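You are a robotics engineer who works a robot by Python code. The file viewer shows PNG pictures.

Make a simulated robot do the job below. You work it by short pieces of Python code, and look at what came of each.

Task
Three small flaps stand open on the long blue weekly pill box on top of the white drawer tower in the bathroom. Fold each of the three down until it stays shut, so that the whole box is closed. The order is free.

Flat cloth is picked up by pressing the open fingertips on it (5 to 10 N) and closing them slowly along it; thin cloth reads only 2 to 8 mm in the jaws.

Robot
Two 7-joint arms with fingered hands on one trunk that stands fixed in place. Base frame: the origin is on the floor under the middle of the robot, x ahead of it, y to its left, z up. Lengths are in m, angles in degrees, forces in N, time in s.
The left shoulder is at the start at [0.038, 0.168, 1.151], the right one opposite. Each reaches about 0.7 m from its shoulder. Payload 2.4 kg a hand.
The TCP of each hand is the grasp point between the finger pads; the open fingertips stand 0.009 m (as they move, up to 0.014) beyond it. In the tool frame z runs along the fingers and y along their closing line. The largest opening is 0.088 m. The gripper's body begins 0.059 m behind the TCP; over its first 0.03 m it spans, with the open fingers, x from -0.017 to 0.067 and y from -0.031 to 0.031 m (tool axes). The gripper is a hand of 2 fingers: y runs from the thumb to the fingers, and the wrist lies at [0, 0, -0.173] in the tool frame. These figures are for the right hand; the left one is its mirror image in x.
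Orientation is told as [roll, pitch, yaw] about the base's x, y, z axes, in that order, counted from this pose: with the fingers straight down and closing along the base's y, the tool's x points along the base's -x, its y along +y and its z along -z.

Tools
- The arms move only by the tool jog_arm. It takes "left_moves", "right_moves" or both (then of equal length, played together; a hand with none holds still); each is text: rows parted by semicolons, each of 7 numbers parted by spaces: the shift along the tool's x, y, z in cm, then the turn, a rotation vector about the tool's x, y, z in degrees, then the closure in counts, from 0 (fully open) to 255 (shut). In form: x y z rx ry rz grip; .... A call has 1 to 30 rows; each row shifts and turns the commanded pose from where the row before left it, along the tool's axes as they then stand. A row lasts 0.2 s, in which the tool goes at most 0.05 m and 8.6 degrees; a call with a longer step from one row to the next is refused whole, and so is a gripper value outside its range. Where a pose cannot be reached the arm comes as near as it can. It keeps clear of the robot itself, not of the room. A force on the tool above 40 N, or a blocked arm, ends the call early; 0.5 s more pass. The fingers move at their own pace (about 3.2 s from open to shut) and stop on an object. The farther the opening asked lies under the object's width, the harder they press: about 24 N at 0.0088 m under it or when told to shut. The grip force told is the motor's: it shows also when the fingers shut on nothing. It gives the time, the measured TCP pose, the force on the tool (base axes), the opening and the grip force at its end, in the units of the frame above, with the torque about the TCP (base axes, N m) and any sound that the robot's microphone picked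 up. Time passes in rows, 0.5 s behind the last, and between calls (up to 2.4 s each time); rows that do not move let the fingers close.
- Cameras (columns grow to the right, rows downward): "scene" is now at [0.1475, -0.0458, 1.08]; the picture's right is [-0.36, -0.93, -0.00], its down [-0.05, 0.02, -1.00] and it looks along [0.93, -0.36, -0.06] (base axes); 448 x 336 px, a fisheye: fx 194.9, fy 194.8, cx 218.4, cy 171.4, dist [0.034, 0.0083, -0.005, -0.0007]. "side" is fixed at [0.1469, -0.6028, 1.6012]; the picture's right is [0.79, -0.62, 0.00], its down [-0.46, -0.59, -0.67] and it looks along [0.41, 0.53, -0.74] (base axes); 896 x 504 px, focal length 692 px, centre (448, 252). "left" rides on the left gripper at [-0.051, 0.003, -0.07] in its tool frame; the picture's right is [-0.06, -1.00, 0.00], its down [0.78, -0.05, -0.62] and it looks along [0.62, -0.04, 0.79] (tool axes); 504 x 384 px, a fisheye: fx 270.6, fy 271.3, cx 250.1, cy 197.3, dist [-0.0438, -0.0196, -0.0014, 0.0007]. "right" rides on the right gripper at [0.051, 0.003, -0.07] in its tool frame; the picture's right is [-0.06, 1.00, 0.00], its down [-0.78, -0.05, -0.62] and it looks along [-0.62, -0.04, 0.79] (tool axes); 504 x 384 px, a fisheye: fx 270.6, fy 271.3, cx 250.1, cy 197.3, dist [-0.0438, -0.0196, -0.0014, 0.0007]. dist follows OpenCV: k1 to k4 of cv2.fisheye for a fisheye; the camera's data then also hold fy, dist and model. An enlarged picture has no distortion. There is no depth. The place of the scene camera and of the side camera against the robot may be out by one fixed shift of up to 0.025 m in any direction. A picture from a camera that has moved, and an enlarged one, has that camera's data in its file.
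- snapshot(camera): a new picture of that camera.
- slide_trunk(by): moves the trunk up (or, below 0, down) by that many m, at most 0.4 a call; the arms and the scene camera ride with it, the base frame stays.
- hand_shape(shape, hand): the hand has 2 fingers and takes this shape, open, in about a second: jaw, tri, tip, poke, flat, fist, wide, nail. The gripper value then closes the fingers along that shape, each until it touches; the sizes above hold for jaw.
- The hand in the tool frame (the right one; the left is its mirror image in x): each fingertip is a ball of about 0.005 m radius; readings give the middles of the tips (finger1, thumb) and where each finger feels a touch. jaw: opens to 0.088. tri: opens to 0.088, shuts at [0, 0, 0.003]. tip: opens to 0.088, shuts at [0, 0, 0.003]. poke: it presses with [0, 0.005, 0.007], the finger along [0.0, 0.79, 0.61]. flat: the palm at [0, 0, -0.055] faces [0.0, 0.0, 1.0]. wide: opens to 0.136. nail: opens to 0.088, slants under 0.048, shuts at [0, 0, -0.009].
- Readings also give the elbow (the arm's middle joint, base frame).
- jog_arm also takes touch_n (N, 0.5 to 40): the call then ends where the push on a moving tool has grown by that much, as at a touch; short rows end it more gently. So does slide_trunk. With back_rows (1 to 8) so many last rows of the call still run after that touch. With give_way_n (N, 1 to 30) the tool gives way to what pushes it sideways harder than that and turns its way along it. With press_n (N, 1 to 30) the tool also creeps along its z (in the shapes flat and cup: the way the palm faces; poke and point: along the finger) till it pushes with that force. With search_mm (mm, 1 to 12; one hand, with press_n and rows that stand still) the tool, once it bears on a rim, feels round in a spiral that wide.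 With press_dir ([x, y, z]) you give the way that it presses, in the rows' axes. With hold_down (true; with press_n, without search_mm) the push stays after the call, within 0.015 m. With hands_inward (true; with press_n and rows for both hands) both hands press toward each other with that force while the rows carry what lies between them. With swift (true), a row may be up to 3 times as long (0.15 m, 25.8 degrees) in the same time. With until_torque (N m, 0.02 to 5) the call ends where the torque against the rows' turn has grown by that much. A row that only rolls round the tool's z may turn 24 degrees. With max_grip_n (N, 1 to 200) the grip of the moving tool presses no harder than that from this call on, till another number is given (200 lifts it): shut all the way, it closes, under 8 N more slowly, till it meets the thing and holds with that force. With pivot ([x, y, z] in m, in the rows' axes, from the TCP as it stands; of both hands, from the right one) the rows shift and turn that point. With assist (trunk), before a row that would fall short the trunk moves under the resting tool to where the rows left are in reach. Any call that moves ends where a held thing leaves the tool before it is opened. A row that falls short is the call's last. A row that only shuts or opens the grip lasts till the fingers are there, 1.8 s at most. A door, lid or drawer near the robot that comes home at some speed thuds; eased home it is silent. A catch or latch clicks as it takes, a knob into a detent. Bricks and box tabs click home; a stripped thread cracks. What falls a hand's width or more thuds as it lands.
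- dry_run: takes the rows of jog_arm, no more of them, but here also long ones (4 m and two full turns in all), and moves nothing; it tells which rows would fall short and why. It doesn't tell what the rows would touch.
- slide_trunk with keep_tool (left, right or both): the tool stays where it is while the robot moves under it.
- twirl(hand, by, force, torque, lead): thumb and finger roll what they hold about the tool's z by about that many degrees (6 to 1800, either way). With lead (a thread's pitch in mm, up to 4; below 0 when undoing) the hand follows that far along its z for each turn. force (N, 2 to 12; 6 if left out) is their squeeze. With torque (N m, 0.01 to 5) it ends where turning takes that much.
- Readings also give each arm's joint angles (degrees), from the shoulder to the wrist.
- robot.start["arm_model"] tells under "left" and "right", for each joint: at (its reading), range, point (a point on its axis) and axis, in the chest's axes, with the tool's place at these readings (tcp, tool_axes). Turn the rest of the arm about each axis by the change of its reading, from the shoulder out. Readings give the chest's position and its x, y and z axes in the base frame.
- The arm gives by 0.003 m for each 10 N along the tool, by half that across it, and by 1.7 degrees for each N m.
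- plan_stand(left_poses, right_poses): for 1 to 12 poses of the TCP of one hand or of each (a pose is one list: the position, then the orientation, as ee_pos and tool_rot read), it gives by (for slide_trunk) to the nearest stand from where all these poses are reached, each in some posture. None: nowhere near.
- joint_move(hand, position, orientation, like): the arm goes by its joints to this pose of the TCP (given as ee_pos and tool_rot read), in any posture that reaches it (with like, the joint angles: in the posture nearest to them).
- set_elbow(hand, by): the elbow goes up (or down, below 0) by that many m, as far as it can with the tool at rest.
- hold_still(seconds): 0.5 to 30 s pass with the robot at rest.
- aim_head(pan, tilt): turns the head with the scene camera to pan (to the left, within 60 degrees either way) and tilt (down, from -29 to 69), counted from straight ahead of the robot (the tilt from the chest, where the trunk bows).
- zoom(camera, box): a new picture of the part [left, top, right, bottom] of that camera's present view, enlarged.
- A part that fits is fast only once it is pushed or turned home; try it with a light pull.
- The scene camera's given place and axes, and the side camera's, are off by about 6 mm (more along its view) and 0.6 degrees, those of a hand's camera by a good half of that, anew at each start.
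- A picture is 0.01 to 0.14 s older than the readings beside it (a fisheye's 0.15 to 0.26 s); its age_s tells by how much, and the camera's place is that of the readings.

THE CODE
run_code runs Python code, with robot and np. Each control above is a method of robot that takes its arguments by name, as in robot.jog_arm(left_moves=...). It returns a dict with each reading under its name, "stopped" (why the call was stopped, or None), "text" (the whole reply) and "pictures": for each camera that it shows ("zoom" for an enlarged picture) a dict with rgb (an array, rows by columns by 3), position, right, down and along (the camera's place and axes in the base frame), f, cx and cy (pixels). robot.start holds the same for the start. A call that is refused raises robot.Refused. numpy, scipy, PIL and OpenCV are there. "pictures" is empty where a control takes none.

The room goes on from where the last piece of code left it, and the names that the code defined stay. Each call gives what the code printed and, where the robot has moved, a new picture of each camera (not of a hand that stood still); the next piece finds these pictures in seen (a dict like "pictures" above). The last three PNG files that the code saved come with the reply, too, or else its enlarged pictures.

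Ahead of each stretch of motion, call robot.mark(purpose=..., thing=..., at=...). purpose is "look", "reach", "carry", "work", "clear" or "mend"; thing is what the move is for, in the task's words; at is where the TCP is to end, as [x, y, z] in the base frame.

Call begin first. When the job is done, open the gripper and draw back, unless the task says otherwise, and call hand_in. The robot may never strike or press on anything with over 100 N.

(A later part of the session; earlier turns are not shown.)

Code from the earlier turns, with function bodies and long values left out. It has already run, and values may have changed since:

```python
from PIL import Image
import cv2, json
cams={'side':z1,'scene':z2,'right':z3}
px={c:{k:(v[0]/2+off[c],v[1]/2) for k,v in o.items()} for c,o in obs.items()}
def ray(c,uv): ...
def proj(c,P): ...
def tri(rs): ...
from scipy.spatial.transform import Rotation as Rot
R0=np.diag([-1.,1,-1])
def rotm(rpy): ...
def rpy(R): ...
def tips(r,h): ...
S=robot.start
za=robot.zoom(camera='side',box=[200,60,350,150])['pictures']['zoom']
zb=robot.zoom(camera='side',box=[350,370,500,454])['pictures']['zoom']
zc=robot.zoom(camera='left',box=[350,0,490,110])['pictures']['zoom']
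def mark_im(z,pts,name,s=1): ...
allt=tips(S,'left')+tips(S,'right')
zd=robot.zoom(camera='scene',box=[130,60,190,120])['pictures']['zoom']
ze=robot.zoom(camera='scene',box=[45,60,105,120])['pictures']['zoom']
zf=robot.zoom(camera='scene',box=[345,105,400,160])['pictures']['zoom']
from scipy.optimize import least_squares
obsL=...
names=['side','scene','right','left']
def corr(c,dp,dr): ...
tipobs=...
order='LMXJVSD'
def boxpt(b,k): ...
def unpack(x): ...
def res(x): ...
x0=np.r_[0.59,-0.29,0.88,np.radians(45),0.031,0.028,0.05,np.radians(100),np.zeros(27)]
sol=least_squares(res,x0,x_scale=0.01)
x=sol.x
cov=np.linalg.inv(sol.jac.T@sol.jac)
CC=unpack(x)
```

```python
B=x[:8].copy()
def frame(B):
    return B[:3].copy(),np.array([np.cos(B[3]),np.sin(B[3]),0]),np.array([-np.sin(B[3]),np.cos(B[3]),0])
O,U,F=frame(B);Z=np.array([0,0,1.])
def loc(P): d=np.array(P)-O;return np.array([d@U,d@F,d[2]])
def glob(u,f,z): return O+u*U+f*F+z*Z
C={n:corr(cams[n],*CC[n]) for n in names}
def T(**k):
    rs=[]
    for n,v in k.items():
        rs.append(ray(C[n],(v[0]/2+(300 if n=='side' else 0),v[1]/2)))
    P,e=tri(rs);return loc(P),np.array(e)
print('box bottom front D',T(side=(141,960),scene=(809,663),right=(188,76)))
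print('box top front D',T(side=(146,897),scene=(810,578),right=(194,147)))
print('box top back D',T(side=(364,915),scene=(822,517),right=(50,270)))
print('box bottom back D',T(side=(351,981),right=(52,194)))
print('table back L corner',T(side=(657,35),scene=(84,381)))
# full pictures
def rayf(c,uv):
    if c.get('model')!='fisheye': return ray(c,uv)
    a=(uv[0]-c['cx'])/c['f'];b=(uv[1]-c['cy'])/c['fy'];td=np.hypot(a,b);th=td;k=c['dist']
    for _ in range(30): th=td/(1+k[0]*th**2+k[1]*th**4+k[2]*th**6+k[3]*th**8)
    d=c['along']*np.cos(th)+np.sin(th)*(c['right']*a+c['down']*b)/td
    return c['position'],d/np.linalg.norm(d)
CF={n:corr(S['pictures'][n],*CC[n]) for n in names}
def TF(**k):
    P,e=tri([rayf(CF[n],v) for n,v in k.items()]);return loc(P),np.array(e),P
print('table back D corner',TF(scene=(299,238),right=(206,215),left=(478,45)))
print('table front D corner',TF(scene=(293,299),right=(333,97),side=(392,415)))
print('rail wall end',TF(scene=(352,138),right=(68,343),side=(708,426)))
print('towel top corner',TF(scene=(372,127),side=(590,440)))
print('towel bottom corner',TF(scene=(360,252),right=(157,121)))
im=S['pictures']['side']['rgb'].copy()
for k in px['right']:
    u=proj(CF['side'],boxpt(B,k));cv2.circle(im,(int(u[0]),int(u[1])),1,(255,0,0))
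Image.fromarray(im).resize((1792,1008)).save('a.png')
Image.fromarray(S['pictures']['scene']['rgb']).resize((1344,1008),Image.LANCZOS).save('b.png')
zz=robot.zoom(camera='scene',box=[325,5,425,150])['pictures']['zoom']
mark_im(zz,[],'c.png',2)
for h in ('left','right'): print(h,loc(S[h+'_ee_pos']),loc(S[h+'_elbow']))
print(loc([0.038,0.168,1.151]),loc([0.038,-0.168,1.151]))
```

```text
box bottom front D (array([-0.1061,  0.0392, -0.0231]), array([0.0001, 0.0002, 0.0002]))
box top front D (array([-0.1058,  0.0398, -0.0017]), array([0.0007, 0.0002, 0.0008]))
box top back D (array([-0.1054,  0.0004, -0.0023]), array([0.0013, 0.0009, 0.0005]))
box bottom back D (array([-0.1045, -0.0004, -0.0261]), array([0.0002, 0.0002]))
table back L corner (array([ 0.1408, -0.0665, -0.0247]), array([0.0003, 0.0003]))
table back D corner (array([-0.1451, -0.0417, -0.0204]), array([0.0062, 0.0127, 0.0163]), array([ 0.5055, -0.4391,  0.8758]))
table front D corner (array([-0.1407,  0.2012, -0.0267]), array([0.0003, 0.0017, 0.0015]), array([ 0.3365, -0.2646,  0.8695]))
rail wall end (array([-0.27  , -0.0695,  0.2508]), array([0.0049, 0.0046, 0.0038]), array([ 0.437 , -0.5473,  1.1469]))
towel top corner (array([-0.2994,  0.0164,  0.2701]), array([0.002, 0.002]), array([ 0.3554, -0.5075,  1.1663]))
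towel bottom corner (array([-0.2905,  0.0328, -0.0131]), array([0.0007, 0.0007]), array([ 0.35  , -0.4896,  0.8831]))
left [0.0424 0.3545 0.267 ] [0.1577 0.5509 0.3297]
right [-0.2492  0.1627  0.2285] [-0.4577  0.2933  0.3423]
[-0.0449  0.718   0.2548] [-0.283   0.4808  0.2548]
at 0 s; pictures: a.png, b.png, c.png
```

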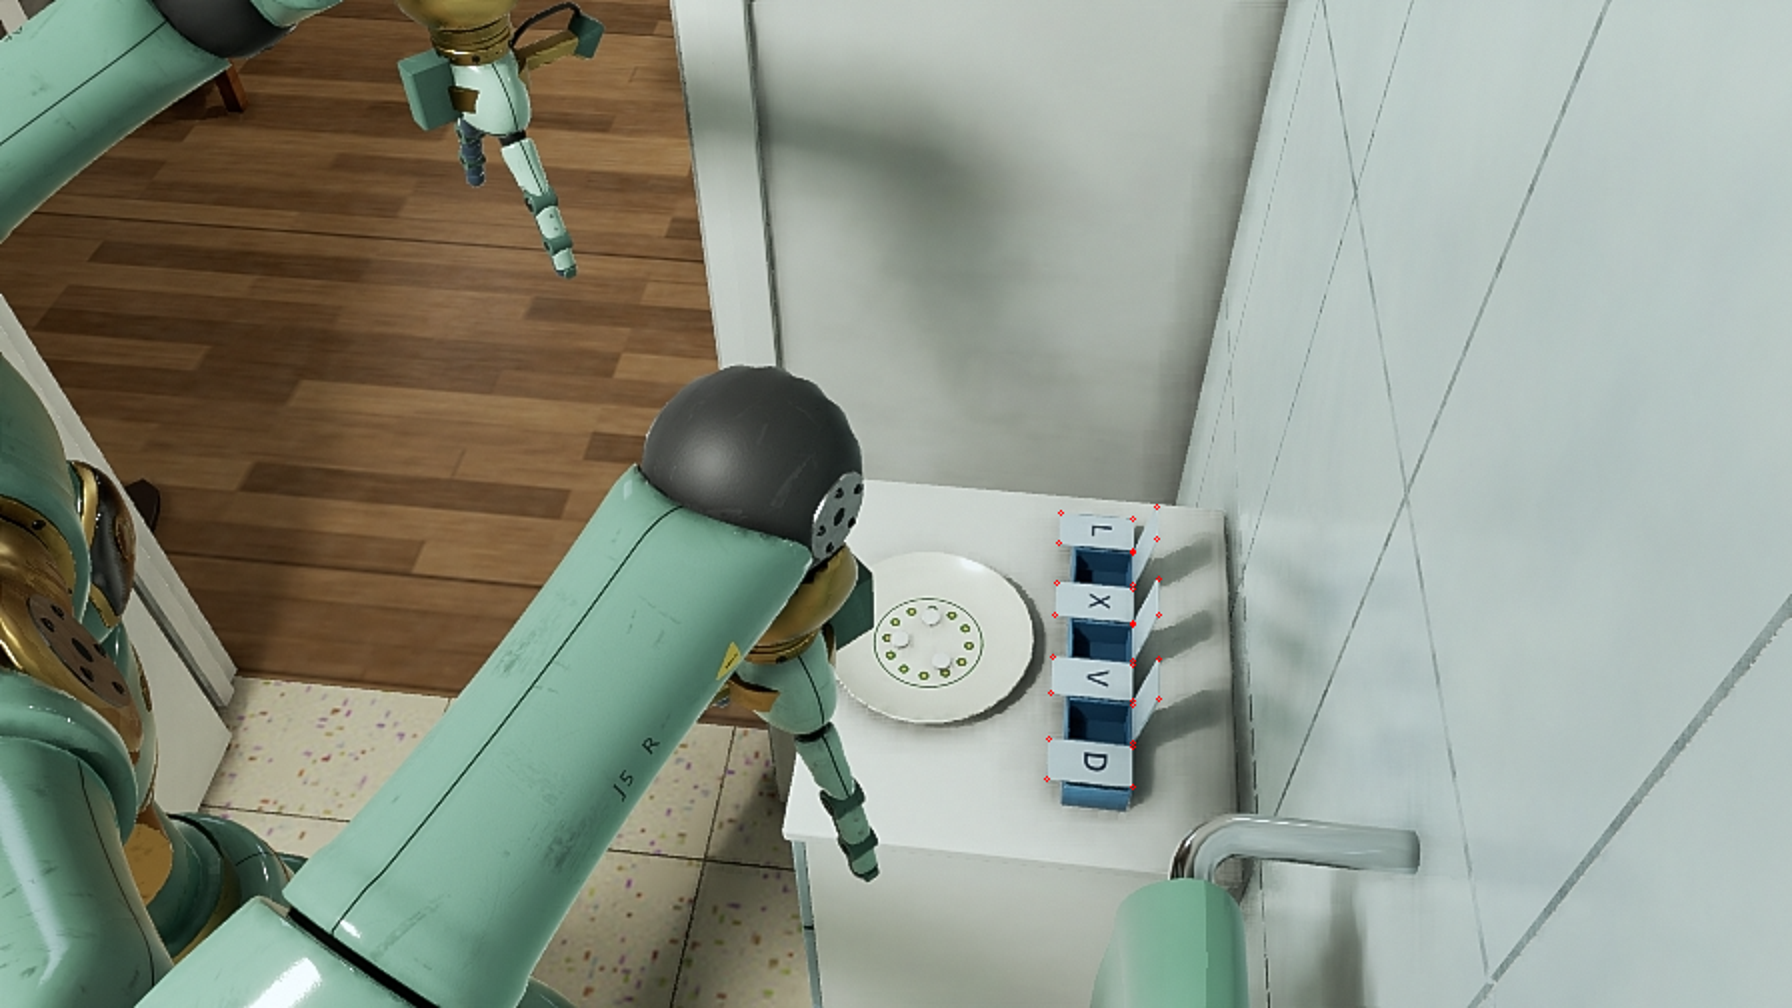

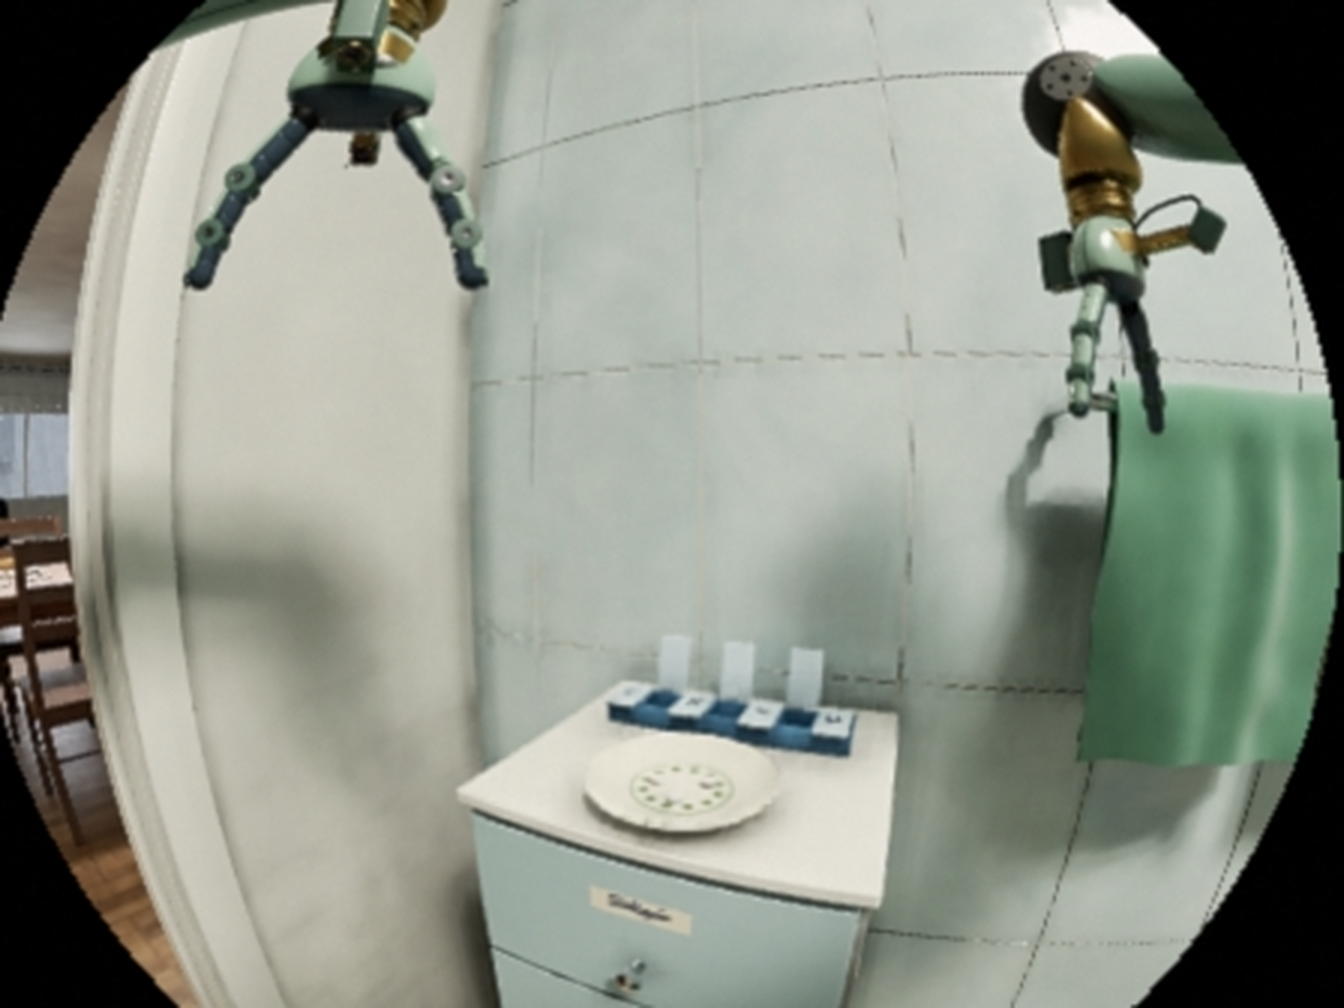

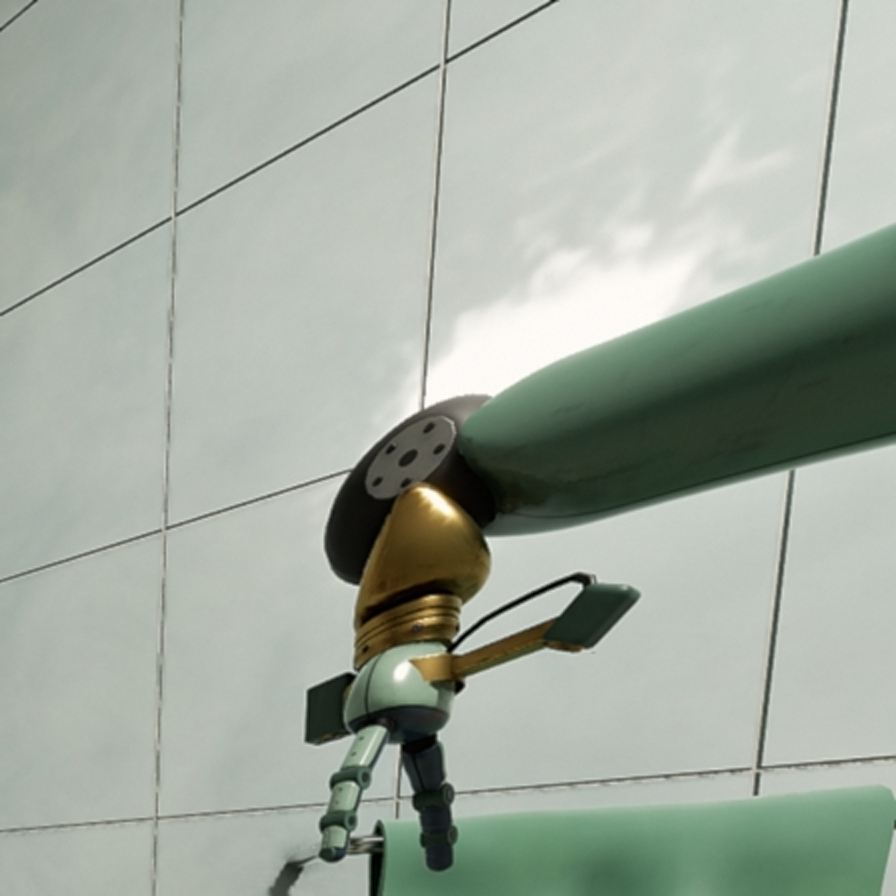

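```python
def onplane(c,uv,z):
    o,d=rayf(c,uv);return o+d*(z-o[2])/d[2]
for uv in [(612,256),(620,430),(392,415)]: print('top edge',loc(onplane(CF['side'],uv,O[2]-0.0245)))
for uv in [(517,320),(466,361),(466,276)]: print('plate',loc(onplane(CF['side'],uv,O[2]-0.012)))
def toolR(al,be):
    # x toward the front, y along U, z down; tilt toward wall (al), toward the L end (be)
    Rb=np.c_[F,U,-Z]
    return Rb@Rot.from_euler('y',-al,degrees=True).as_matrix()@Rot.from_euler('x',-be,degrees=True).as_matrix()
print(np.linalg.det(toolR(0,0)),np.c_[U,F,Z].T@toolR(30,20))
for al,be in [(0,0),(10,0),(20,0),(30,0),(40,0),(15,15),(20,20),(20,30),(25,25),(25,30),(30,20),(30,30),(35,20),(20,40)]:
    R=toolR(al,be)
    ps=[list(glob(u,f,z))+list(rpy(R)) for u in(-0.06,0.06) for f,z in((-0.025,0.065),(-0.025,0.038),(0.033,0.003))]
    try:
        r=robot.plan_stand(right_poses=[[float(a) for a in p] for p in ps]);print(al,be,r['text'])
    except robot.Refused as e: print(al,be,'refused',e)
```

```text
top edge [ 0.1393 -0.066  -0.0245]
top edge [-0.1292 -0.0649 -0.0245]
top edge [-0.1405  0.2001 -0.0245]
plate [ 0.0042  0.0617 -0.012 ]
plate [-0.0646  0.1205 -0.012 ]
plate [ 0.0695  0.134  -0.012 ]
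0.9999999999999999 [[ 0.      0.9397  0.342 ]
 [ 0.866   0.171  -0.4698]
 [-0.5     0.2962 -0.8138]]
0 0 by: None
10 0 by: None
20 0 by: None
30 0 by: None
40 0 by: None
15 15 by: None
20 20 by: None
20 30 by: None
25 25 by: None
25 30 by: None
30 20 by: None
30 30 by: -0.1
35 20 by: -0.1
20 40 by: None
at 0 s; pictures: scene, side
```

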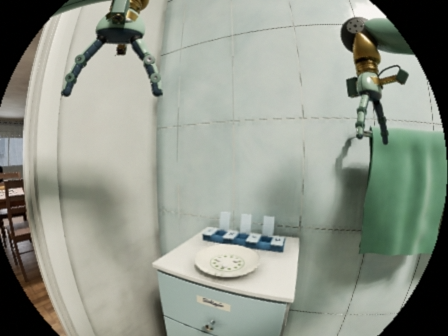

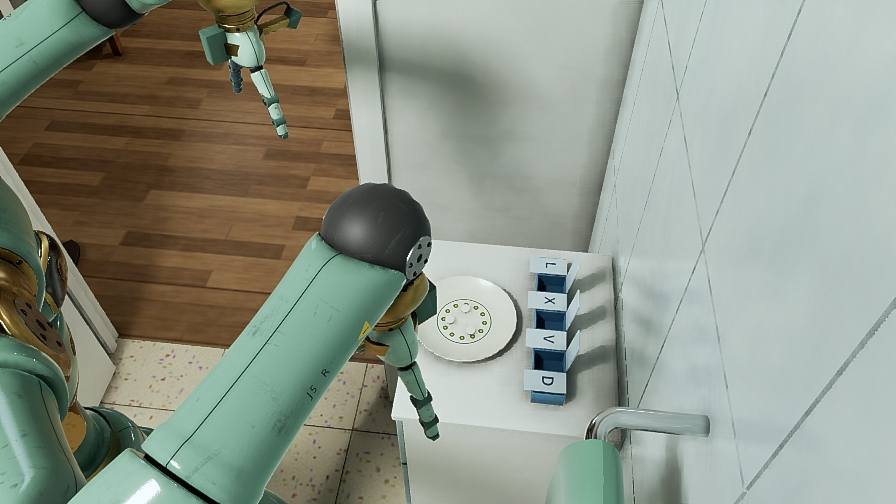

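```python
from scipy.spatial.transform import Slerp
def rows_from(p,R,poses,grip):
    out=[]
    for i,(q,Q) in enumerate(poses):
        d=R.T@(q-p)*100;rv=Rot.from_matrix(R.T@Q).as_rotvec(degrees=True)
        g=grip[i] if hasattr(grip,'__len__') else grip
        out.append(' '.join(f'{v:.3f}' for v in list(d)+list(rv))+f' {int(g)}')
        p,R=q,Q
    return '; '.join(out)
p0=np.array(S['right_ee_pos']);Rs=rotm(S['right_tool_rot'])
for al,be in [(30,15),(35,15),(35,20),(38,22),(40,25)]:
    R=toolR(al,be)
    poses=[(glob(u,f,z),R) for u in(-0.06,0,0.06) for f,z in((-0.02,0.066),(-0.022,0.042),(0.02,0.04),(0.033,0.003))]
    r=robot.dry_run(right_moves=rows_from(p0,Rs,poses,255))
    print(al,be,r['text'])
    print('   ',robot.plan_stand(right_poses=[[float(a) for a in list(q)+list(rpy(Q))] for q,Q in poses])['text'])
```

```text
30 15 right hand would fall short: row 6, 8, 9, 10, 11, 12 (row 6: joint 1, 2 at its end (1 is at the shoulder); short by 0.024 m and 0.0 degrees; another posture of the arm reaches the last pose; with assist the robot looks for a place from which the rows are in reach)
right fingertips at the last pose, as now bent (base frame): [[0.626, -0.203, 0.908], [0.568, -0.279, 0.887]]
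    by: None
35 15 right hand would fall short: row 6, 8, 9, 10, 11, 12 (row 6: joint 1, 2 at its end (1 is at the shoulder); short by 0.017 m and 0.0 degrees; another posture of the arm reaches the last pose; with assist the robot looks for a place from which the rows are in reach)
right fingertips at the last pose, as now bent (base frame): [[0.626, -0.203, 0.907], [0.569, -0.28, 0.887]]
    by: -0.1
35 20 right hand would fall short: row 6, 9, 10, 11, 12 (row 6: joint 1, 2 at its end (1 is at the shoulder); short by 0.005 m and 0.0 degrees; another posture of the arm reaches the last pose; with assist the robot looks for a place from which the rows are in reach)
right fingertips at the last pose, as now bent (base frame): [[0.624, -0.202, 0.911], [0.572, -0.28, 0.884]]
    by: -0.1
38 22 right hand would fall short: row 9, 10, 11, 12 (row 9: joint 1, 2 at its end (1 is at the shoulder); short by 0.091 m and 0.0 degrees; another posture of the arm reaches the last pose; with assist the robot looks for a place from which the rows are in reach)
right fingertips at the last pose, as now bent (base frame): [[0.622, -0.201, 0.912], [0.574, -0.281, 0.884]]
    by: -0.1
40 25 right hand would fall short: row 9, 10, 11, 12 (row 9: joint 1, 2 at its end (1 is at the shoulder); short by 0.08 m and 0.0 degrees; another posture of the arm reaches the last pose; with assist the robot looks for a place from which the rows are in reach)
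right fingertips at the last pose, as now bent (base frame): [[0.62, -0.2, 0.913], [0.576, -0.282, 0.883]]
    by: -0.2
at 0 s; pictures: scene, side
```

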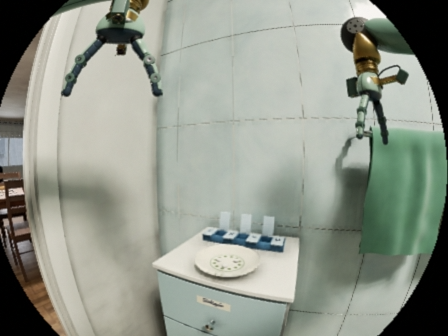

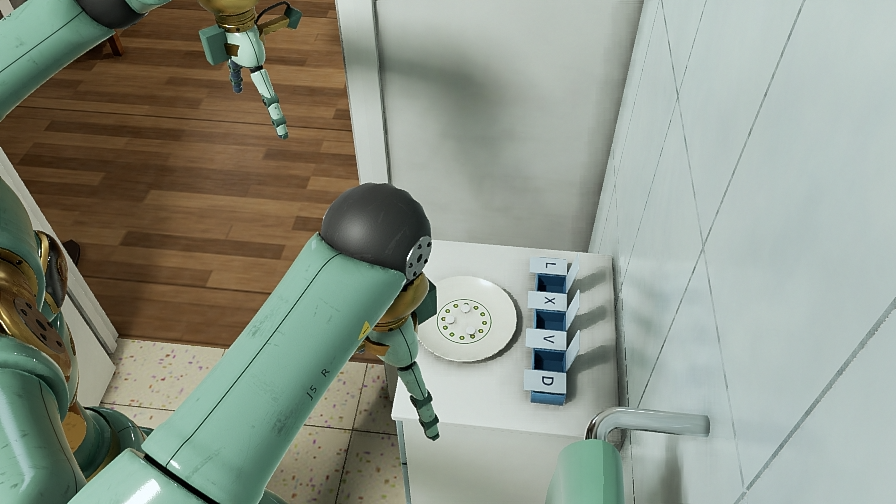

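```python
AM=S['arm_model']['right']
def fk(q,chest=None,dz=0):
    cp=np.array((chest or S)['chest position'])+[0,0,dz];ca=np.array((chest or S)['chest axes']).T
    Rm=np.eye(3);t=np.zeros(3);pts=[]
    for i in range(7):
        a=np.array(AM['axis'][i]);a=a/np.linalg.norm(a);p=np.array(AM['point'][i])
        pts.append(cp+ca@(Rm@p+t))
        Ri=Rot.from_rotvec(a*np.radians(q[i]-AM['at'][i])).as_matrix()
        t=t+Rm@(p-Ri@p);Rm=Rm@Ri
    return cp+ca@(Rm@np.array(AM['tcp'])+t),ca@Rm@np.array(AM['tool_axes']).T,pts
q0=np.array(S['right_joint angles'])
print(fk(q0)[0],rpy(fk(q0)[1]),fk(q0)[2][3])
lo,hi=np.array(AM['range']).T
def ik(p,R,qi,dz=0,w=1e-4,chest=None,ez=None):
    def f(q):
        a,b,pts=fk(q,chest,dz)
        r=np.r_[(a-p)*10,Rot.from_matrix(b@R.T).as_rotvec(),(q-qi)*w]
        if ez is not None: r=np.r_[r,(pts[3][2]-ez)*0.2]
        return r
    s=least_squares(f,np.clip(qi,lo+.1,hi-.1),bounds=(lo,hi));return s.x,np.linalg.norm(s.fun[:3])/10
for dz in (0,-0.08,-0.1):
  for ez in(1.05,1.1,1.15,1.2):
    q,e=ik(glob(-0.06,0.02,0.08),toolR(28,10),np.array([80,40,-70,60,90,-60,-40.]),dz,w=1e-5,ez=ez+dz)
    print(dz,ez,q.round(0),round(e,4),loc(fk(q,dz=dz)[2][3]),fk(q,dz=dz)[2][3])
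```

```text
[ 0.2845 -0.3672  1.1271] [-0.1601 -0.1623  0.1067] [ 0.048  -0.4255  1.2376]
0 1.05 [ 57.  46. -34.  83.  41. -88. -33.] 0.0 [-0.2922  0.2279  0.1539] [ 0.2106 -0.3531  1.0501]
0 1.1 [ 73.  55. -63.  83.  55. -78. -23.] 0.0 [-0.3119  0.2148  0.2039] [ 0.206  -0.3763  1.1   ]
0 1.15 [ 95.  57. -96.  83.  67. -66. -16.] 0.0 [-0.3145  0.2103  0.2538] [ 0.2074 -0.3813  1.15  ]
0 1.2 [ 115.   53. -128.   83.   79.  -53.  -12.] 0.0 [-0.3018  0.2136  0.3037] [ 0.214  -0.37    1.1999]
-0.08 1.05 [  62.   33.  -13.   82.   24. -107.  -48.] 0.0 [-0.2356  0.232   0.0741] [ 0.2477 -0.3101  0.9703]
-0.08 1.1 [ 73.  49. -43.  82.  49. -96. -32.] 0.0 [-0.2873  0.2132  0.1239] [ 0.2245 -0.36    1.0201]
-0.08 1.15 [ 91.  56. -74.  82.  64. -84. -24.] 0.0 [-0.3088  0.2097  0.1738] [ 0.2118 -0.3777  1.07  ]
-0.08 1.2 [ 113.   56. -107.   82.   78.  -71.  -20.] 0.0 [-0.3134  0.2147  0.2238] [ 0.205  -0.3775  1.1199]
-0.1 1.05 [  64.   24.   -2.   80.   11. -112.  -58.] 0.0 [-0.2004  0.2412  0.0545] [ 0.266  -0.2787  0.9507]
-0.1 1.1 [  73.   46.  -37.   80.   45. -100.  -35.] 0.0 [-0.2751  0.2132  0.104 ] [ 0.2331 -0.3513  1.0001]
-0.1 1.15 [ 91.  55. -68.  80.  63. -88. -26.] 0.0 [-0.3029  0.2092  0.1539] [ 0.2164 -0.3739  1.05  ]
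-0.1 1.2 [ 112.   56. -102.   80.   77.  -76.  -22.] 0.0 [-0.312   0.2145  0.2038] [ 0.2062 -0.3766  1.0999]
at 0 s; pictures: none, as the robot has not moved
```

```python
for dz in (0,-0.08):
  for name,via in [('direct',[]),('down',[(p0+[0.03,0.03,-0.10],toolR(20,5)),]),('left',[(p0+[0.05,0.12,-0.08],toolR(20,5))]),('left2',[(p0+[0.1,0.12,-0.05],toolR(20,5))])]:
    poses=list(via)
    for u,ab in((-0.06,(28,10)),(0,(32,14)),(0.06,(37,20))):
        R=toolR(*ab)
        poses+=[(glob(u,f,z-dz),R) for f,z in((-0.02,0.066),(-0.022,0.042),(0.02,0.04),(0.033,0.003))]
    r=robot.dry_run(right_moves=rows_from(p0,Rs,poses,255))
    print(dz,name,r['text'].split('\n')[0])
dz=-0.08
q1,e=ik(glob(-0.10,0.075,0.11),toolR(26,9),np.array([73,49,-43,82,49,-96,-32.]),dz,w=1e-5,ez=1.02)
print(q1)
for s in np.linspace(0,1,9):
    a,b,pts=fk(q0+(q1-q0)*s,dz=dz);print(loc(a),loc(pts[5]),loc(pts[3]),rpy(b).round(0))
```

```text
0 direct right hand would fall short: row 6, 8, 9, 10, 11, 12 (row 6: joint 1, 2 at its end (1 is at the shoulder); short by 0.024 m and 0.0 degrees; another posture of the arm reaches the last pose; with assist the robot looks for a place from which the rows are in reach)
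0 down every row is in reach
0 left right hand would fall short: row 7, 9, 10, 11, 12, 13 (row 7: joint 1, 2 at its end (1 is at the shoulder); short by 0.025 m and 0.0 degrees; another posture of the arm reaches the last pose; with assist the robot looks for a place from which the rows are in reach)
0 left2 right hand would fall short: row 6, 7, 9, 10, 11, 12, 13 (row 6: joint 1, 2 at its end (1 is at the shoulder); short by 0.006 m and 0.0 degrees; another posture of the arm reaches the last pose; with assist the robot looks for a place from which the rows are in reach)
-0.08 direct right hand would fall short: row 9, 10 (row 9: joint 1, 2 at its end (1 is at the shoulder); short by 0.021 m and 2.0 degrees; another posture of the arm reaches the last pose; with assist the robot looks for a place from which the rows are in reach)
-0.08 down every row is in reach
-0.08 left right hand would fall short: row 10, 11 (row 10: joint 1, 2 at its end (1 is at the shoulder); short by 0.02 m and 1.0 degrees; another posture of the arm reaches the last pose; with assist the robot looks for a place from which the rows are in reach)
-0.08 left2 right hand would fall short: row 10, 11 (row 10: joint 1, 2 at its end (1 is at the shoulder); short by 0.02 m and 1.0 degrees; another posture of the arm reaches the last pose; with assist the robot looks for a place from which the rows are in reach)
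[  68.204    56.2163  -34.1252  100.3342   55.4343 -108.4761  -24.6051]
[-0.2501  0.1656  0.151 ] [-0.2501  0.1663  0.3241] [-0.4583  0.292   0.2615] [-0. -0.  0.]
[-0.2569  0.1468  0.1357] [-0.2638  0.1546  0.3085] [-0.4637  0.286   0.2322] [ 0. -3. -8.]
[-0.2558  0.1299  0.1196] [-0.2681  0.1443  0.2916] [-0.4617  0.278   0.2038] [  1.  -6. -15.]
[-0.2463  0.1148  0.1046] [-0.2627  0.136   0.2756] [-0.4524  0.2681  0.1777] [  2.  -9. -21.]
[-0.2288  0.1015  0.0929] [-0.2483  0.1301  0.2625] [-0.4365  0.2571  0.1554] [  3. -11. -27.]
[-0.2039  0.0902  0.0863] [-0.2258  0.1275  0.2539] [-0.4147  0.2456  0.1381] [  4. -14. -32.]
[-0.1731  0.0816  0.0863] [-0.1968  0.1293  0.251 ] [-0.388   0.2344  0.1268] [  5. -17. -36.]
[-0.1379  0.0763  0.094 ] [-0.1632  0.1365  0.2543] [-0.3576  0.2244  0.1219] [  7. -21. -41.]
[-0.1    0.075  0.11 ] [-0.1271  0.15    0.2637] [-0.3248  0.2166  0.1238] [  9. -26. -45.]
at 0 s; pictures: scene, side
```

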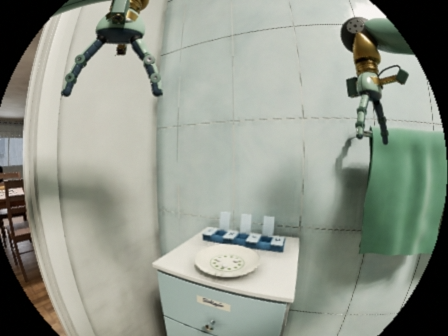

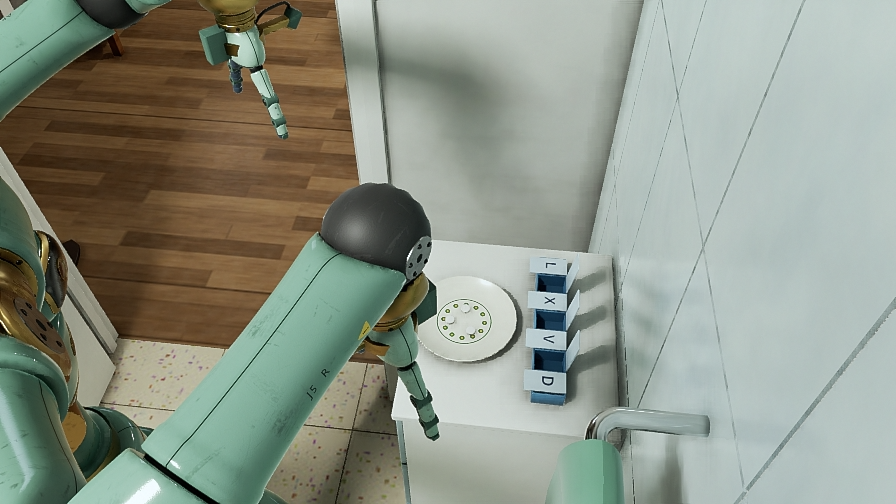

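```python
def bez(P,t):
    P=[np.array(p,float) for p in P]
    while len(P)>1: P=[(1-t)*a+t*b for a,b in zip(P[:-1],P[1:])]
    return P[0]
def slerp(A,Bm,t): return Slerp([0,1],Rot.from_matrix([A,Bm]))(float(np.clip(t,0,1))).as_matrix()
def ease(t): return 0.5*t+0.5*(3*t*t-2*t**3)
R1=toolR(26,8)
for c1,c2 in [((-0.245,0.165,0.10),(-0.17,0.14,0.08)),((-0.235,0.165,0.11),(-0.17,0.13,0.085))]:
    appr=[]
    for i in range(1,18):
        t=ease(i/17)
        appr.append((bez([p0,glob(*c1),glob(*c2),glob(-0.06,0.005,0.075)],t),slerp(Rs,R1,1-(1-t)**2.2)))
    poses=list(appr)
    for u,ab,ab2 in((-0.06,(26,8),(22,5)),(0,(32,14),(25,8)),(0.06,(37,20),(28,12))):
        poses+=[(glob(u,f,z),toolR(*a)) for f,z,a in((-0.022,0.064,ab),(-0.024,0.044,ab),(0.02,0.04,ab2),(0.033,0.003,ab2))]
    print(robot.dry_run(right_moves=rows_from(p0,Rs,poses,255))['text'])
    print(rows_from(p0,Rs,appr,255).replace('; ','\n'))
```

```text
every row is in reach
right fingertips at the last pose, as now bent (base frame): [[0.628, -0.204, 0.906], [0.567, -0.279, 0.888]]
-0.038 0.058 1.288 0.203 -2.048 3.137 255
-0.060 0.113 1.527 0.244 -2.470 3.784 255
-0.096 0.190 1.666 0.271 -2.745 4.205 255
-0.156 0.292 1.719 0.284 -2.876 4.406 255
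-0.246 0.419 1.706 0.284 -2.876 4.406 255
-0.369 0.571 1.649 0.273 -2.761 4.230 255
-0.523 0.743 1.572 0.252 -2.552 3.909 255
-0.700 0.927 1.492 0.225 -2.272 3.480 255
-0.889 1.113 1.422 0.192 -1.944 2.979 255
-1.079 1.284 1.366 0.158 -1.595 2.443 255
-1.255 1.426 1.323 0.123 -1.246 1.909 255
-1.403 1.522 1.286 0.091 -0.918 1.407 255
-1.509 1.559 1.244 0.062 -0.628 0.962 255
-1.555 1.529 1.185 0.038 -0.389 0.595 255
-1.526 1.428 1.097 0.020 -0.207 0.317 255
-1.409 1.258 0.969 0.008 -0.084 0.129 255
-1.193 1.021 0.795 0.002 -0.017 0.026 255
every row is in reach
right fingertips at the last pose, as now bent (base frame): [[0.628, -0.204, 0.906], [0.567, -0.279, 0.889]]
-0.109 0.124 1.190 0.203 -2.048 3.137 255
-0.143 0.180 1.421 0.244 -2.470 3.784 255
-0.185 0.248 1.564 0.271 -2.745 4.205 255
-0.246 0.333 1.631 0.284 -2.876 4.406 255
-0.333 0.437 1.641 0.284 -2.876 4.406 255
-0.449 0.563 1.612 0.273 -2.761 4.230 255
-0.591 0.711 1.562 0.252 -2.552 3.909 255
-0.751 0.874 1.508 0.225 -2.272 3.480 255
-0.919 1.045 1.457 0.192 -1.944 2.979 255
-1.082 1.209 1.414 0.158 -1.595 2.443 255
-1.230 1.349 1.376 0.123 -1.246 1.909 255
-1.348 1.451 1.337 0.091 -0.918 1.407 255
-1.426 1.499 1.288 0.062 -0.628 0.962 255
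-1.450 1.484 1.219 0.038 -0.389 0.595 255
-1.407 1.399 1.119 0.020 -0.207 0.317 255
-1.288 1.243 0.980 0.008 -0.084 0.129 255
-1.084 1.017 0.799 0.002 -0.017 0.026 255
at 0 s; pictures: scene, side
```

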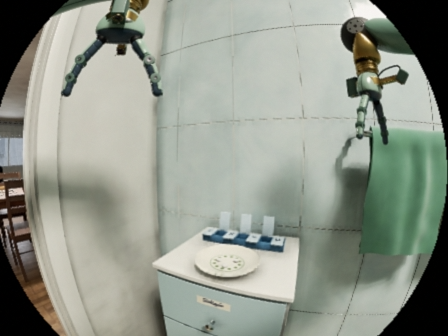

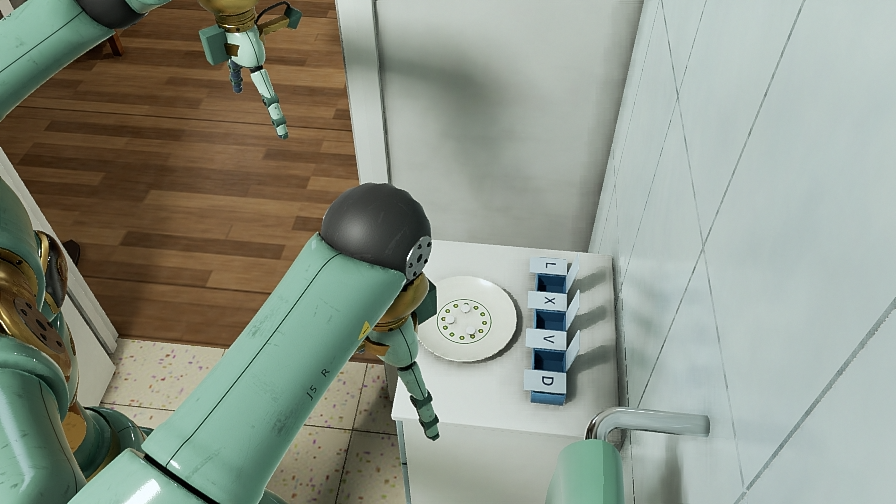

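```python
cmd=[p0.copy(),Rs.copy()]
def go(poses,grip=255,**k):
    global last
    r=robot.jog_arm(right_moves=rows_from(cmd[0],cmd[1],poses,grip),**k)
    cmd[0],cmd[1]=poses[-1]
    last=r
    print('\n'.join(l for l in r['text'].split('\n') if not l.startswith('left_')))
    print('stopped',r['stopped'],'| tcp loc',loc(r['right_ee_pos']),'cmd',loc(cmd[0]),'tips',[loc(t) for t in tips(r,'right')])
    f=np.array(r['right_wrist_force']);print('force loc',np.array([f@U,f@F,f[2]]))
    return r
robot.mark(purpose='reach',thing='first open flap of the pill box',at=[float(v) for v in appr[-1][0]])
r=go(appr)
```

```text
time_s: 4.7
right_ee_pos: [0.5309, -0.3442, 0.9713]
right_tool_rot: [7.8, -25.8, -44.8]
right_wrist_force: [0.2, -0.5, 0.5]
right_moment: [-0.01, 0.01, 0.0]
right_width: 0.0013
right_grip_force: 0.0
right_shape: jaw
right_fingertips: [[-0.0005, 0.001, 0.0038], [-0.0001, -0.0116, 0.0033]]
right_joint angles: [59.9, 44.6, -35.0, 77.0, 40.6, -89.5, -35.3]
right_elbow: [0.2167, -0.3453, 1.052]
right joints allow a turn about the tool's z of: [270.0, -150.0]
trunk travel left (down, up): [-0.381, 0.469]
chest position: [0.0213, -0.0023, 1.1521]
chest axes: [[0.9971, 0.0001, -0.0759], [0.0, 1.0, 0.0012], [0.0759, -0.0012, 0.9971]]
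head pan, tilt: [-21.2, 3.0]
stopped None | tcp loc [-0.0599  0.0073  0.0751] cmd [-0.06   0.005  0.075] tips [array([-0.0583,  0.0053,  0.0721]), array([-0.0709,  0.0051,  0.0708])]
force loc [-0.213  -0.4946  0.5   ]
at 5 s; pictures: scene, right, side
```

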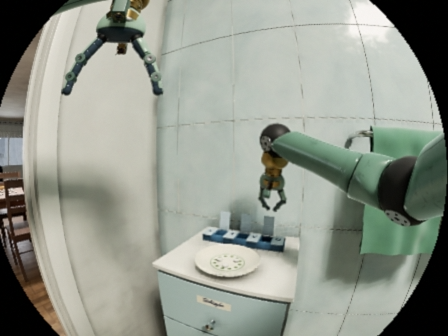

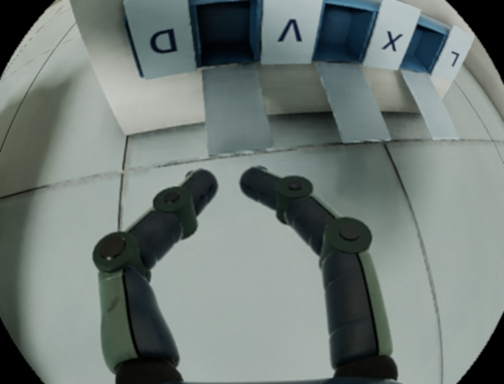

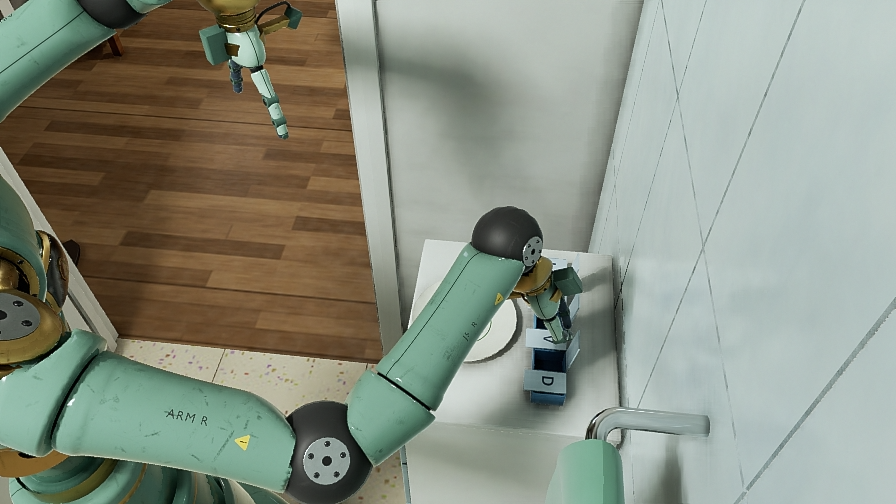

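```python
sn=robot.snapshot(camera='right');print(sn['text'])
def zoomc(cam,box):
    z=robot.zoom(camera=cam,box=box)['pictures']['zoom']
    return z
y1=zoomc('side',[490,305,640,389]);y2=zoomc('scene',[240,180,304,244]);y3=zoomc('right',[130,0,400,230])
bp=[boxpt(B,k) for k in px['right']]
tp=tips(last,'right')
mark_im(corr(y1,*CC['side']),bp+tp,'a.png');mark_im(corr(y2,*CC['scene']),bp+tp,'b.png',2);mark_im(y3,bp+tp,'c.png',2)
for z in (y2,y3): print({a:(b if a!='rgb' else b.shape) for a,b in z.items()})
```

```text
taken
{'position': array([ 0.1485, -0.0454,  1.0793]), 'right': array([-0.3619, -0.9322,  0.0003]), 'down': array([-0.0531,  0.0203, -0.9984]), 'along': array([ 0.9307, -0.3613, -0.0568]), 'f': 1187.7, 'cx': -132.0, 'cy': -48.3, 'age_s': 0.201, 'rgb': (448, 448, 3)}
{'position': array([ 0.4707, -0.2946,  1.0105]), 'right': array([0.6933, 0.7054, 0.1477]), 'down': array([ 0.2214, -0.4035,  0.8878]), 'along': array([ 0.6858, -0.5828, -0.4359]), 'f': 327.8, 'cx': 212.7, 'cy': 420.2, 'age_s': 0.25, 'rgb': (504, 504, 3)}
at 5 s; pictures: a.png, b.png, c.png
```

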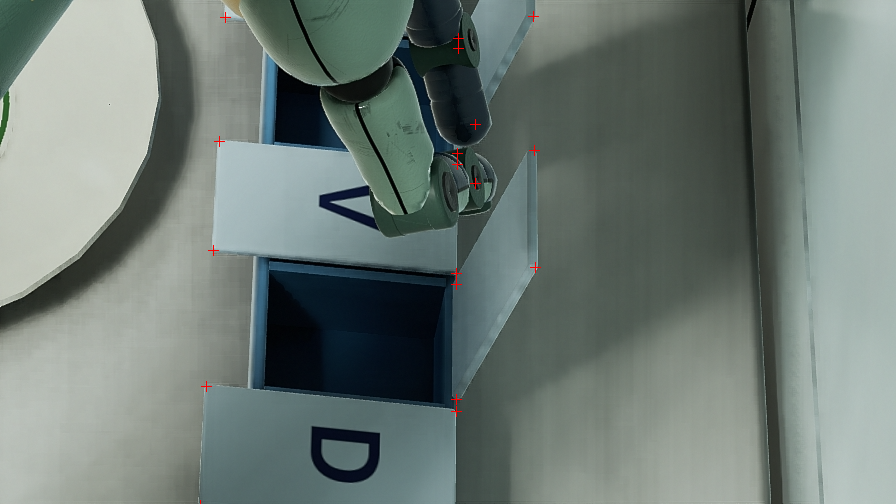

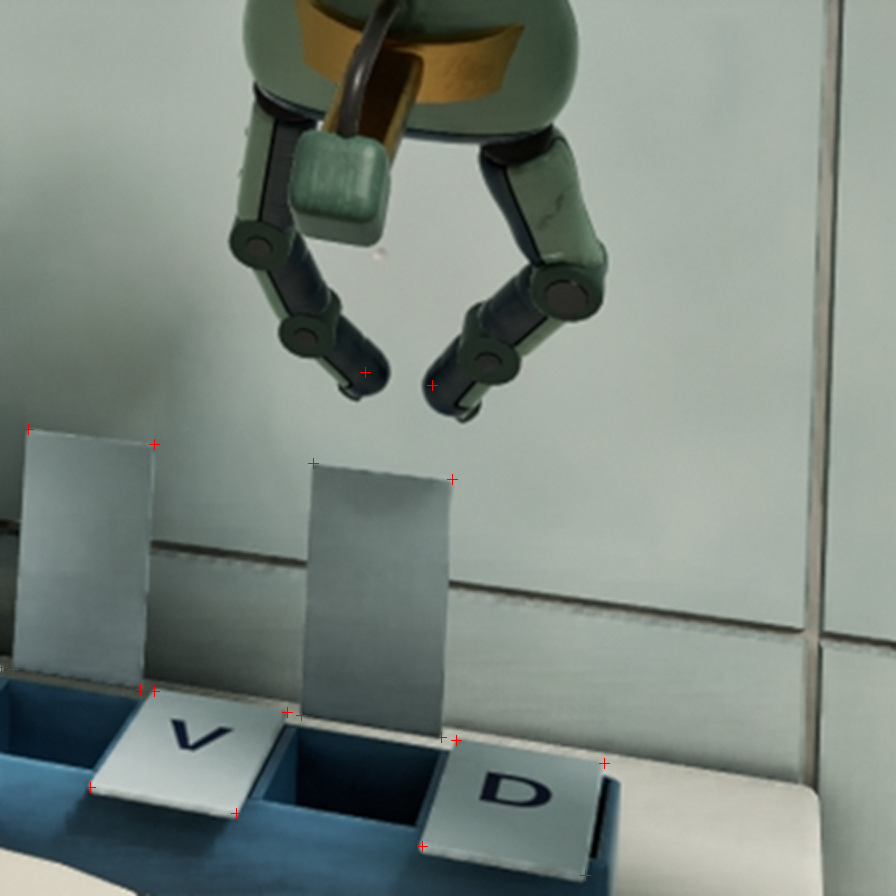

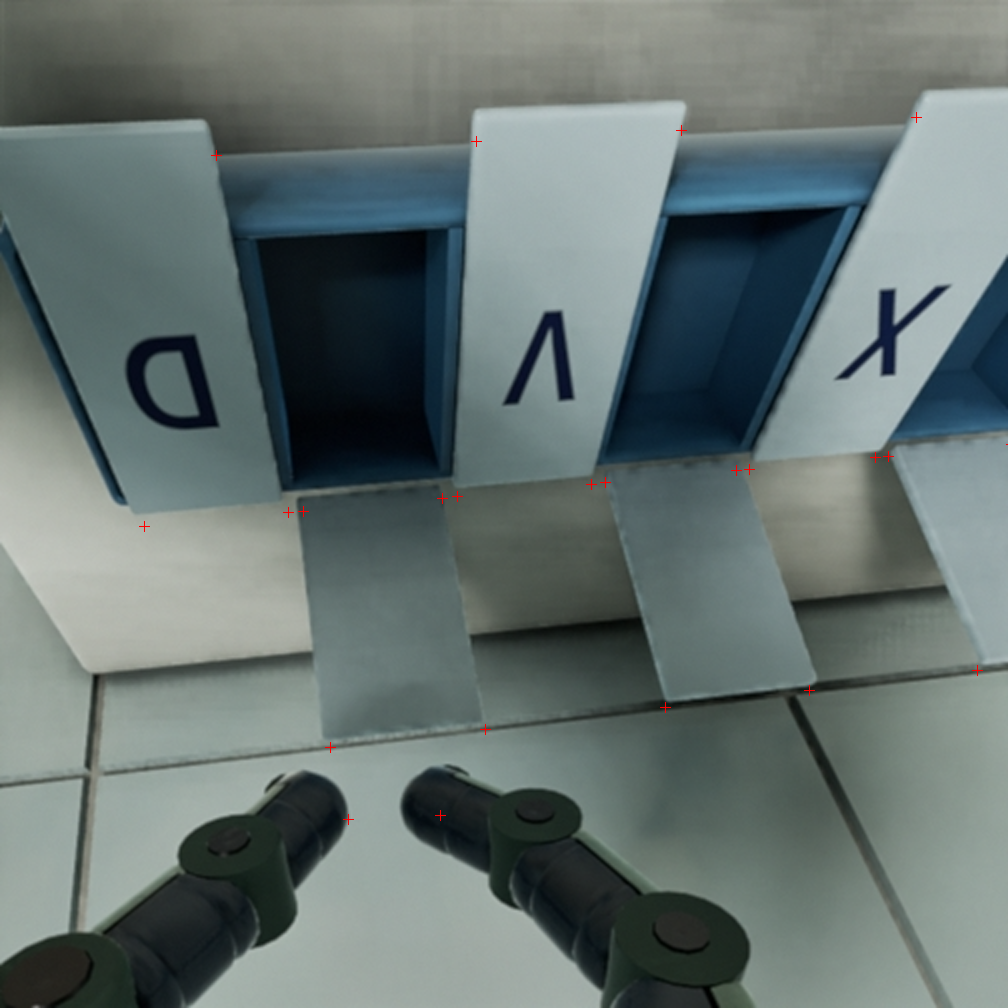

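```python
tipoff=np.array([0,-0.003,0.0035]);bias=np.zeros(3)
def pose(u,f,z,R): return (glob(u,f,z)-R@tipoff-bias,R)
def cur_tip(): return loc(cmd[0]+cmd[1]@tipoff+bias)
def mark(purpose,thing,poses): robot.mark(purpose=purpose,thing=thing,at=[float(v) for v in poses[-1][0]+bias])
a=cur_tip()
ps=[pose(*bez([a,(-0.06,-0.022,0.068),(-0.06,-0.0235,0.046)],ease(i/5)),R1) for i in range(1,6)]
mark('reach','first open flap of the pill box',ps)
r=go(ps)
def update(r):
    global tipoff,bias
    tipoff=np.mean(r['right_fingertips'],axis=0);bias=np.array(r['right_ee_pos'])-cmd[0]
    print('tipoff',tipoff,'bias',bias)
update(r)
def arcpt(u,phi):
    rr=np.interp(phi,[10,20,45,72,90,112,118],[0.0335,0.0345,0.0375,0.0415,0.044,0.0473,0.051])
    return u,rr*np.cos(np.radians(phi)),rr*np.sin(np.radians(phi))
if r['stopped'] is None and np.linalg.norm(bias)<0.004:
    ps=[pose(*arcpt(-0.06,ph),R1) for ph in (113,107,100,92,84)]
    mark('work','first open flap of the pill box',ps)
    r=go(ps)
def look(uc,boxr=[130,0,400,230]):
    c=proj(CF['side'],glob(uc,0.015,0.015));d=proj(CF['scene'],glob(uc,0.015,0.02))
    y1=zoomc('side',[int(c[0])-75,int(c[1])-42,int(c[0])+75,int(c[1])+42]);y2=zoomc('scene',[int(d[0])-28,int(d[1])-28,int(d[0])+28,int(d[1])+28]);y3=zoomc('right',boxr)
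    tp=tips(last,'right')
    mark_im(corr(y1,*CC['side']),bp+tp,'a.png');mark_im(corr(y2,*CC['scene']),bp+tp,'b.png',2);mark_im(y3,[],'c.png',2)
    return y1,y2,y3
ys=look(-0.06)
```

```text
time_s: 6.2
right_ee_pos: [0.5509, -0.3624, 0.9471]
right_tool_rot: [7.8, -25.8, -44.8]
right_wrist_force: [0.1, 0.3, 0.1]
right_moment: [0.04, 0.01, 0.03]
right_width: 0.0001
right_grip_force: 2.6
right_shape: jaw
right_fingertips: [[-0.0004, 0.0019, 0.0035], [0.0, -0.0065, 0.0027]]
right_joint angles: [62.0, 41.0, -36.2, 64.5, 39.1, -82.1, -40.9]
right_elbow: [0.2338, -0.3339, 1.054]
right joints allow a turn about the tool's z of: [260.0, -140.0]
trunk travel left (down, up): [-0.381, 0.469]
chest position: [0.0214, -0.0023, 1.1521]
chest axes: [[0.9971, 0.0001, -0.0761], [0.0, 1.0, 0.0012], [0.0761, -0.0012, 0.9971]]
head pan, tilt: [-21.2, 3.0]
stopped None | tcp loc [-0.0586 -0.0197  0.0509] cmd [-0.0575 -0.0218  0.0495] tips [array([-0.0563, -0.0214,  0.0482]), array([-0.0647, -0.0213,  0.0477])]
force loc [0.2831 0.1409 0.1   ]
tipoff [-0.0002 -0.0023  0.0031] bias [-0.0023  0.0007  0.0014]
time_s: 7.5
right_ee_pos: [0.5346, -0.3427, 0.9409]
right_tool_rot: [7.8, -25.8, -44.8]
right_wrist_force: [-0.6, 0.4, 0.7]
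right_moment: [0.03, 0.0, 0.0]
right_width: 0.0001
right_grip_force: 3.1
right_shape: jaw
right_fingertips: [[-0.0004, 0.0019, 0.0035], [-0.0004, -0.006, 0.0026]]
right_joint angles: [57.1, 43.3, -35.6, 74.8, 39.0, -85.2, -35.0]
right_elbow: [0.2163, -0.3423, 1.0418]
right joints allow a turn about the tool's z of: [270.0, -150.0]
trunk travel left (down, up): [-0.381, 0.469]
chest position: [0.0213, -0.0023, 1.1521]
chest axes: [[0.9971, 0.0001, -0.0759], [0.0, 1.0, 0.0012], [0.0759, -0.0012, 0.9971]]
head pan, tilt: [-21.2, 3.0]
stopped None | tcp loc [-0.0562  0.0058  0.0447] cmd [-0.057   0.0041  0.0444] tips [array([-0.0538,  0.004 ,  0.042 ]), array([-0.0618,  0.0039,  0.0419])]
force loc [-0.1402  0.7074  0.7   ]
at 8 s; pictures: scene, right, side, a.png, b.png, c.png
```

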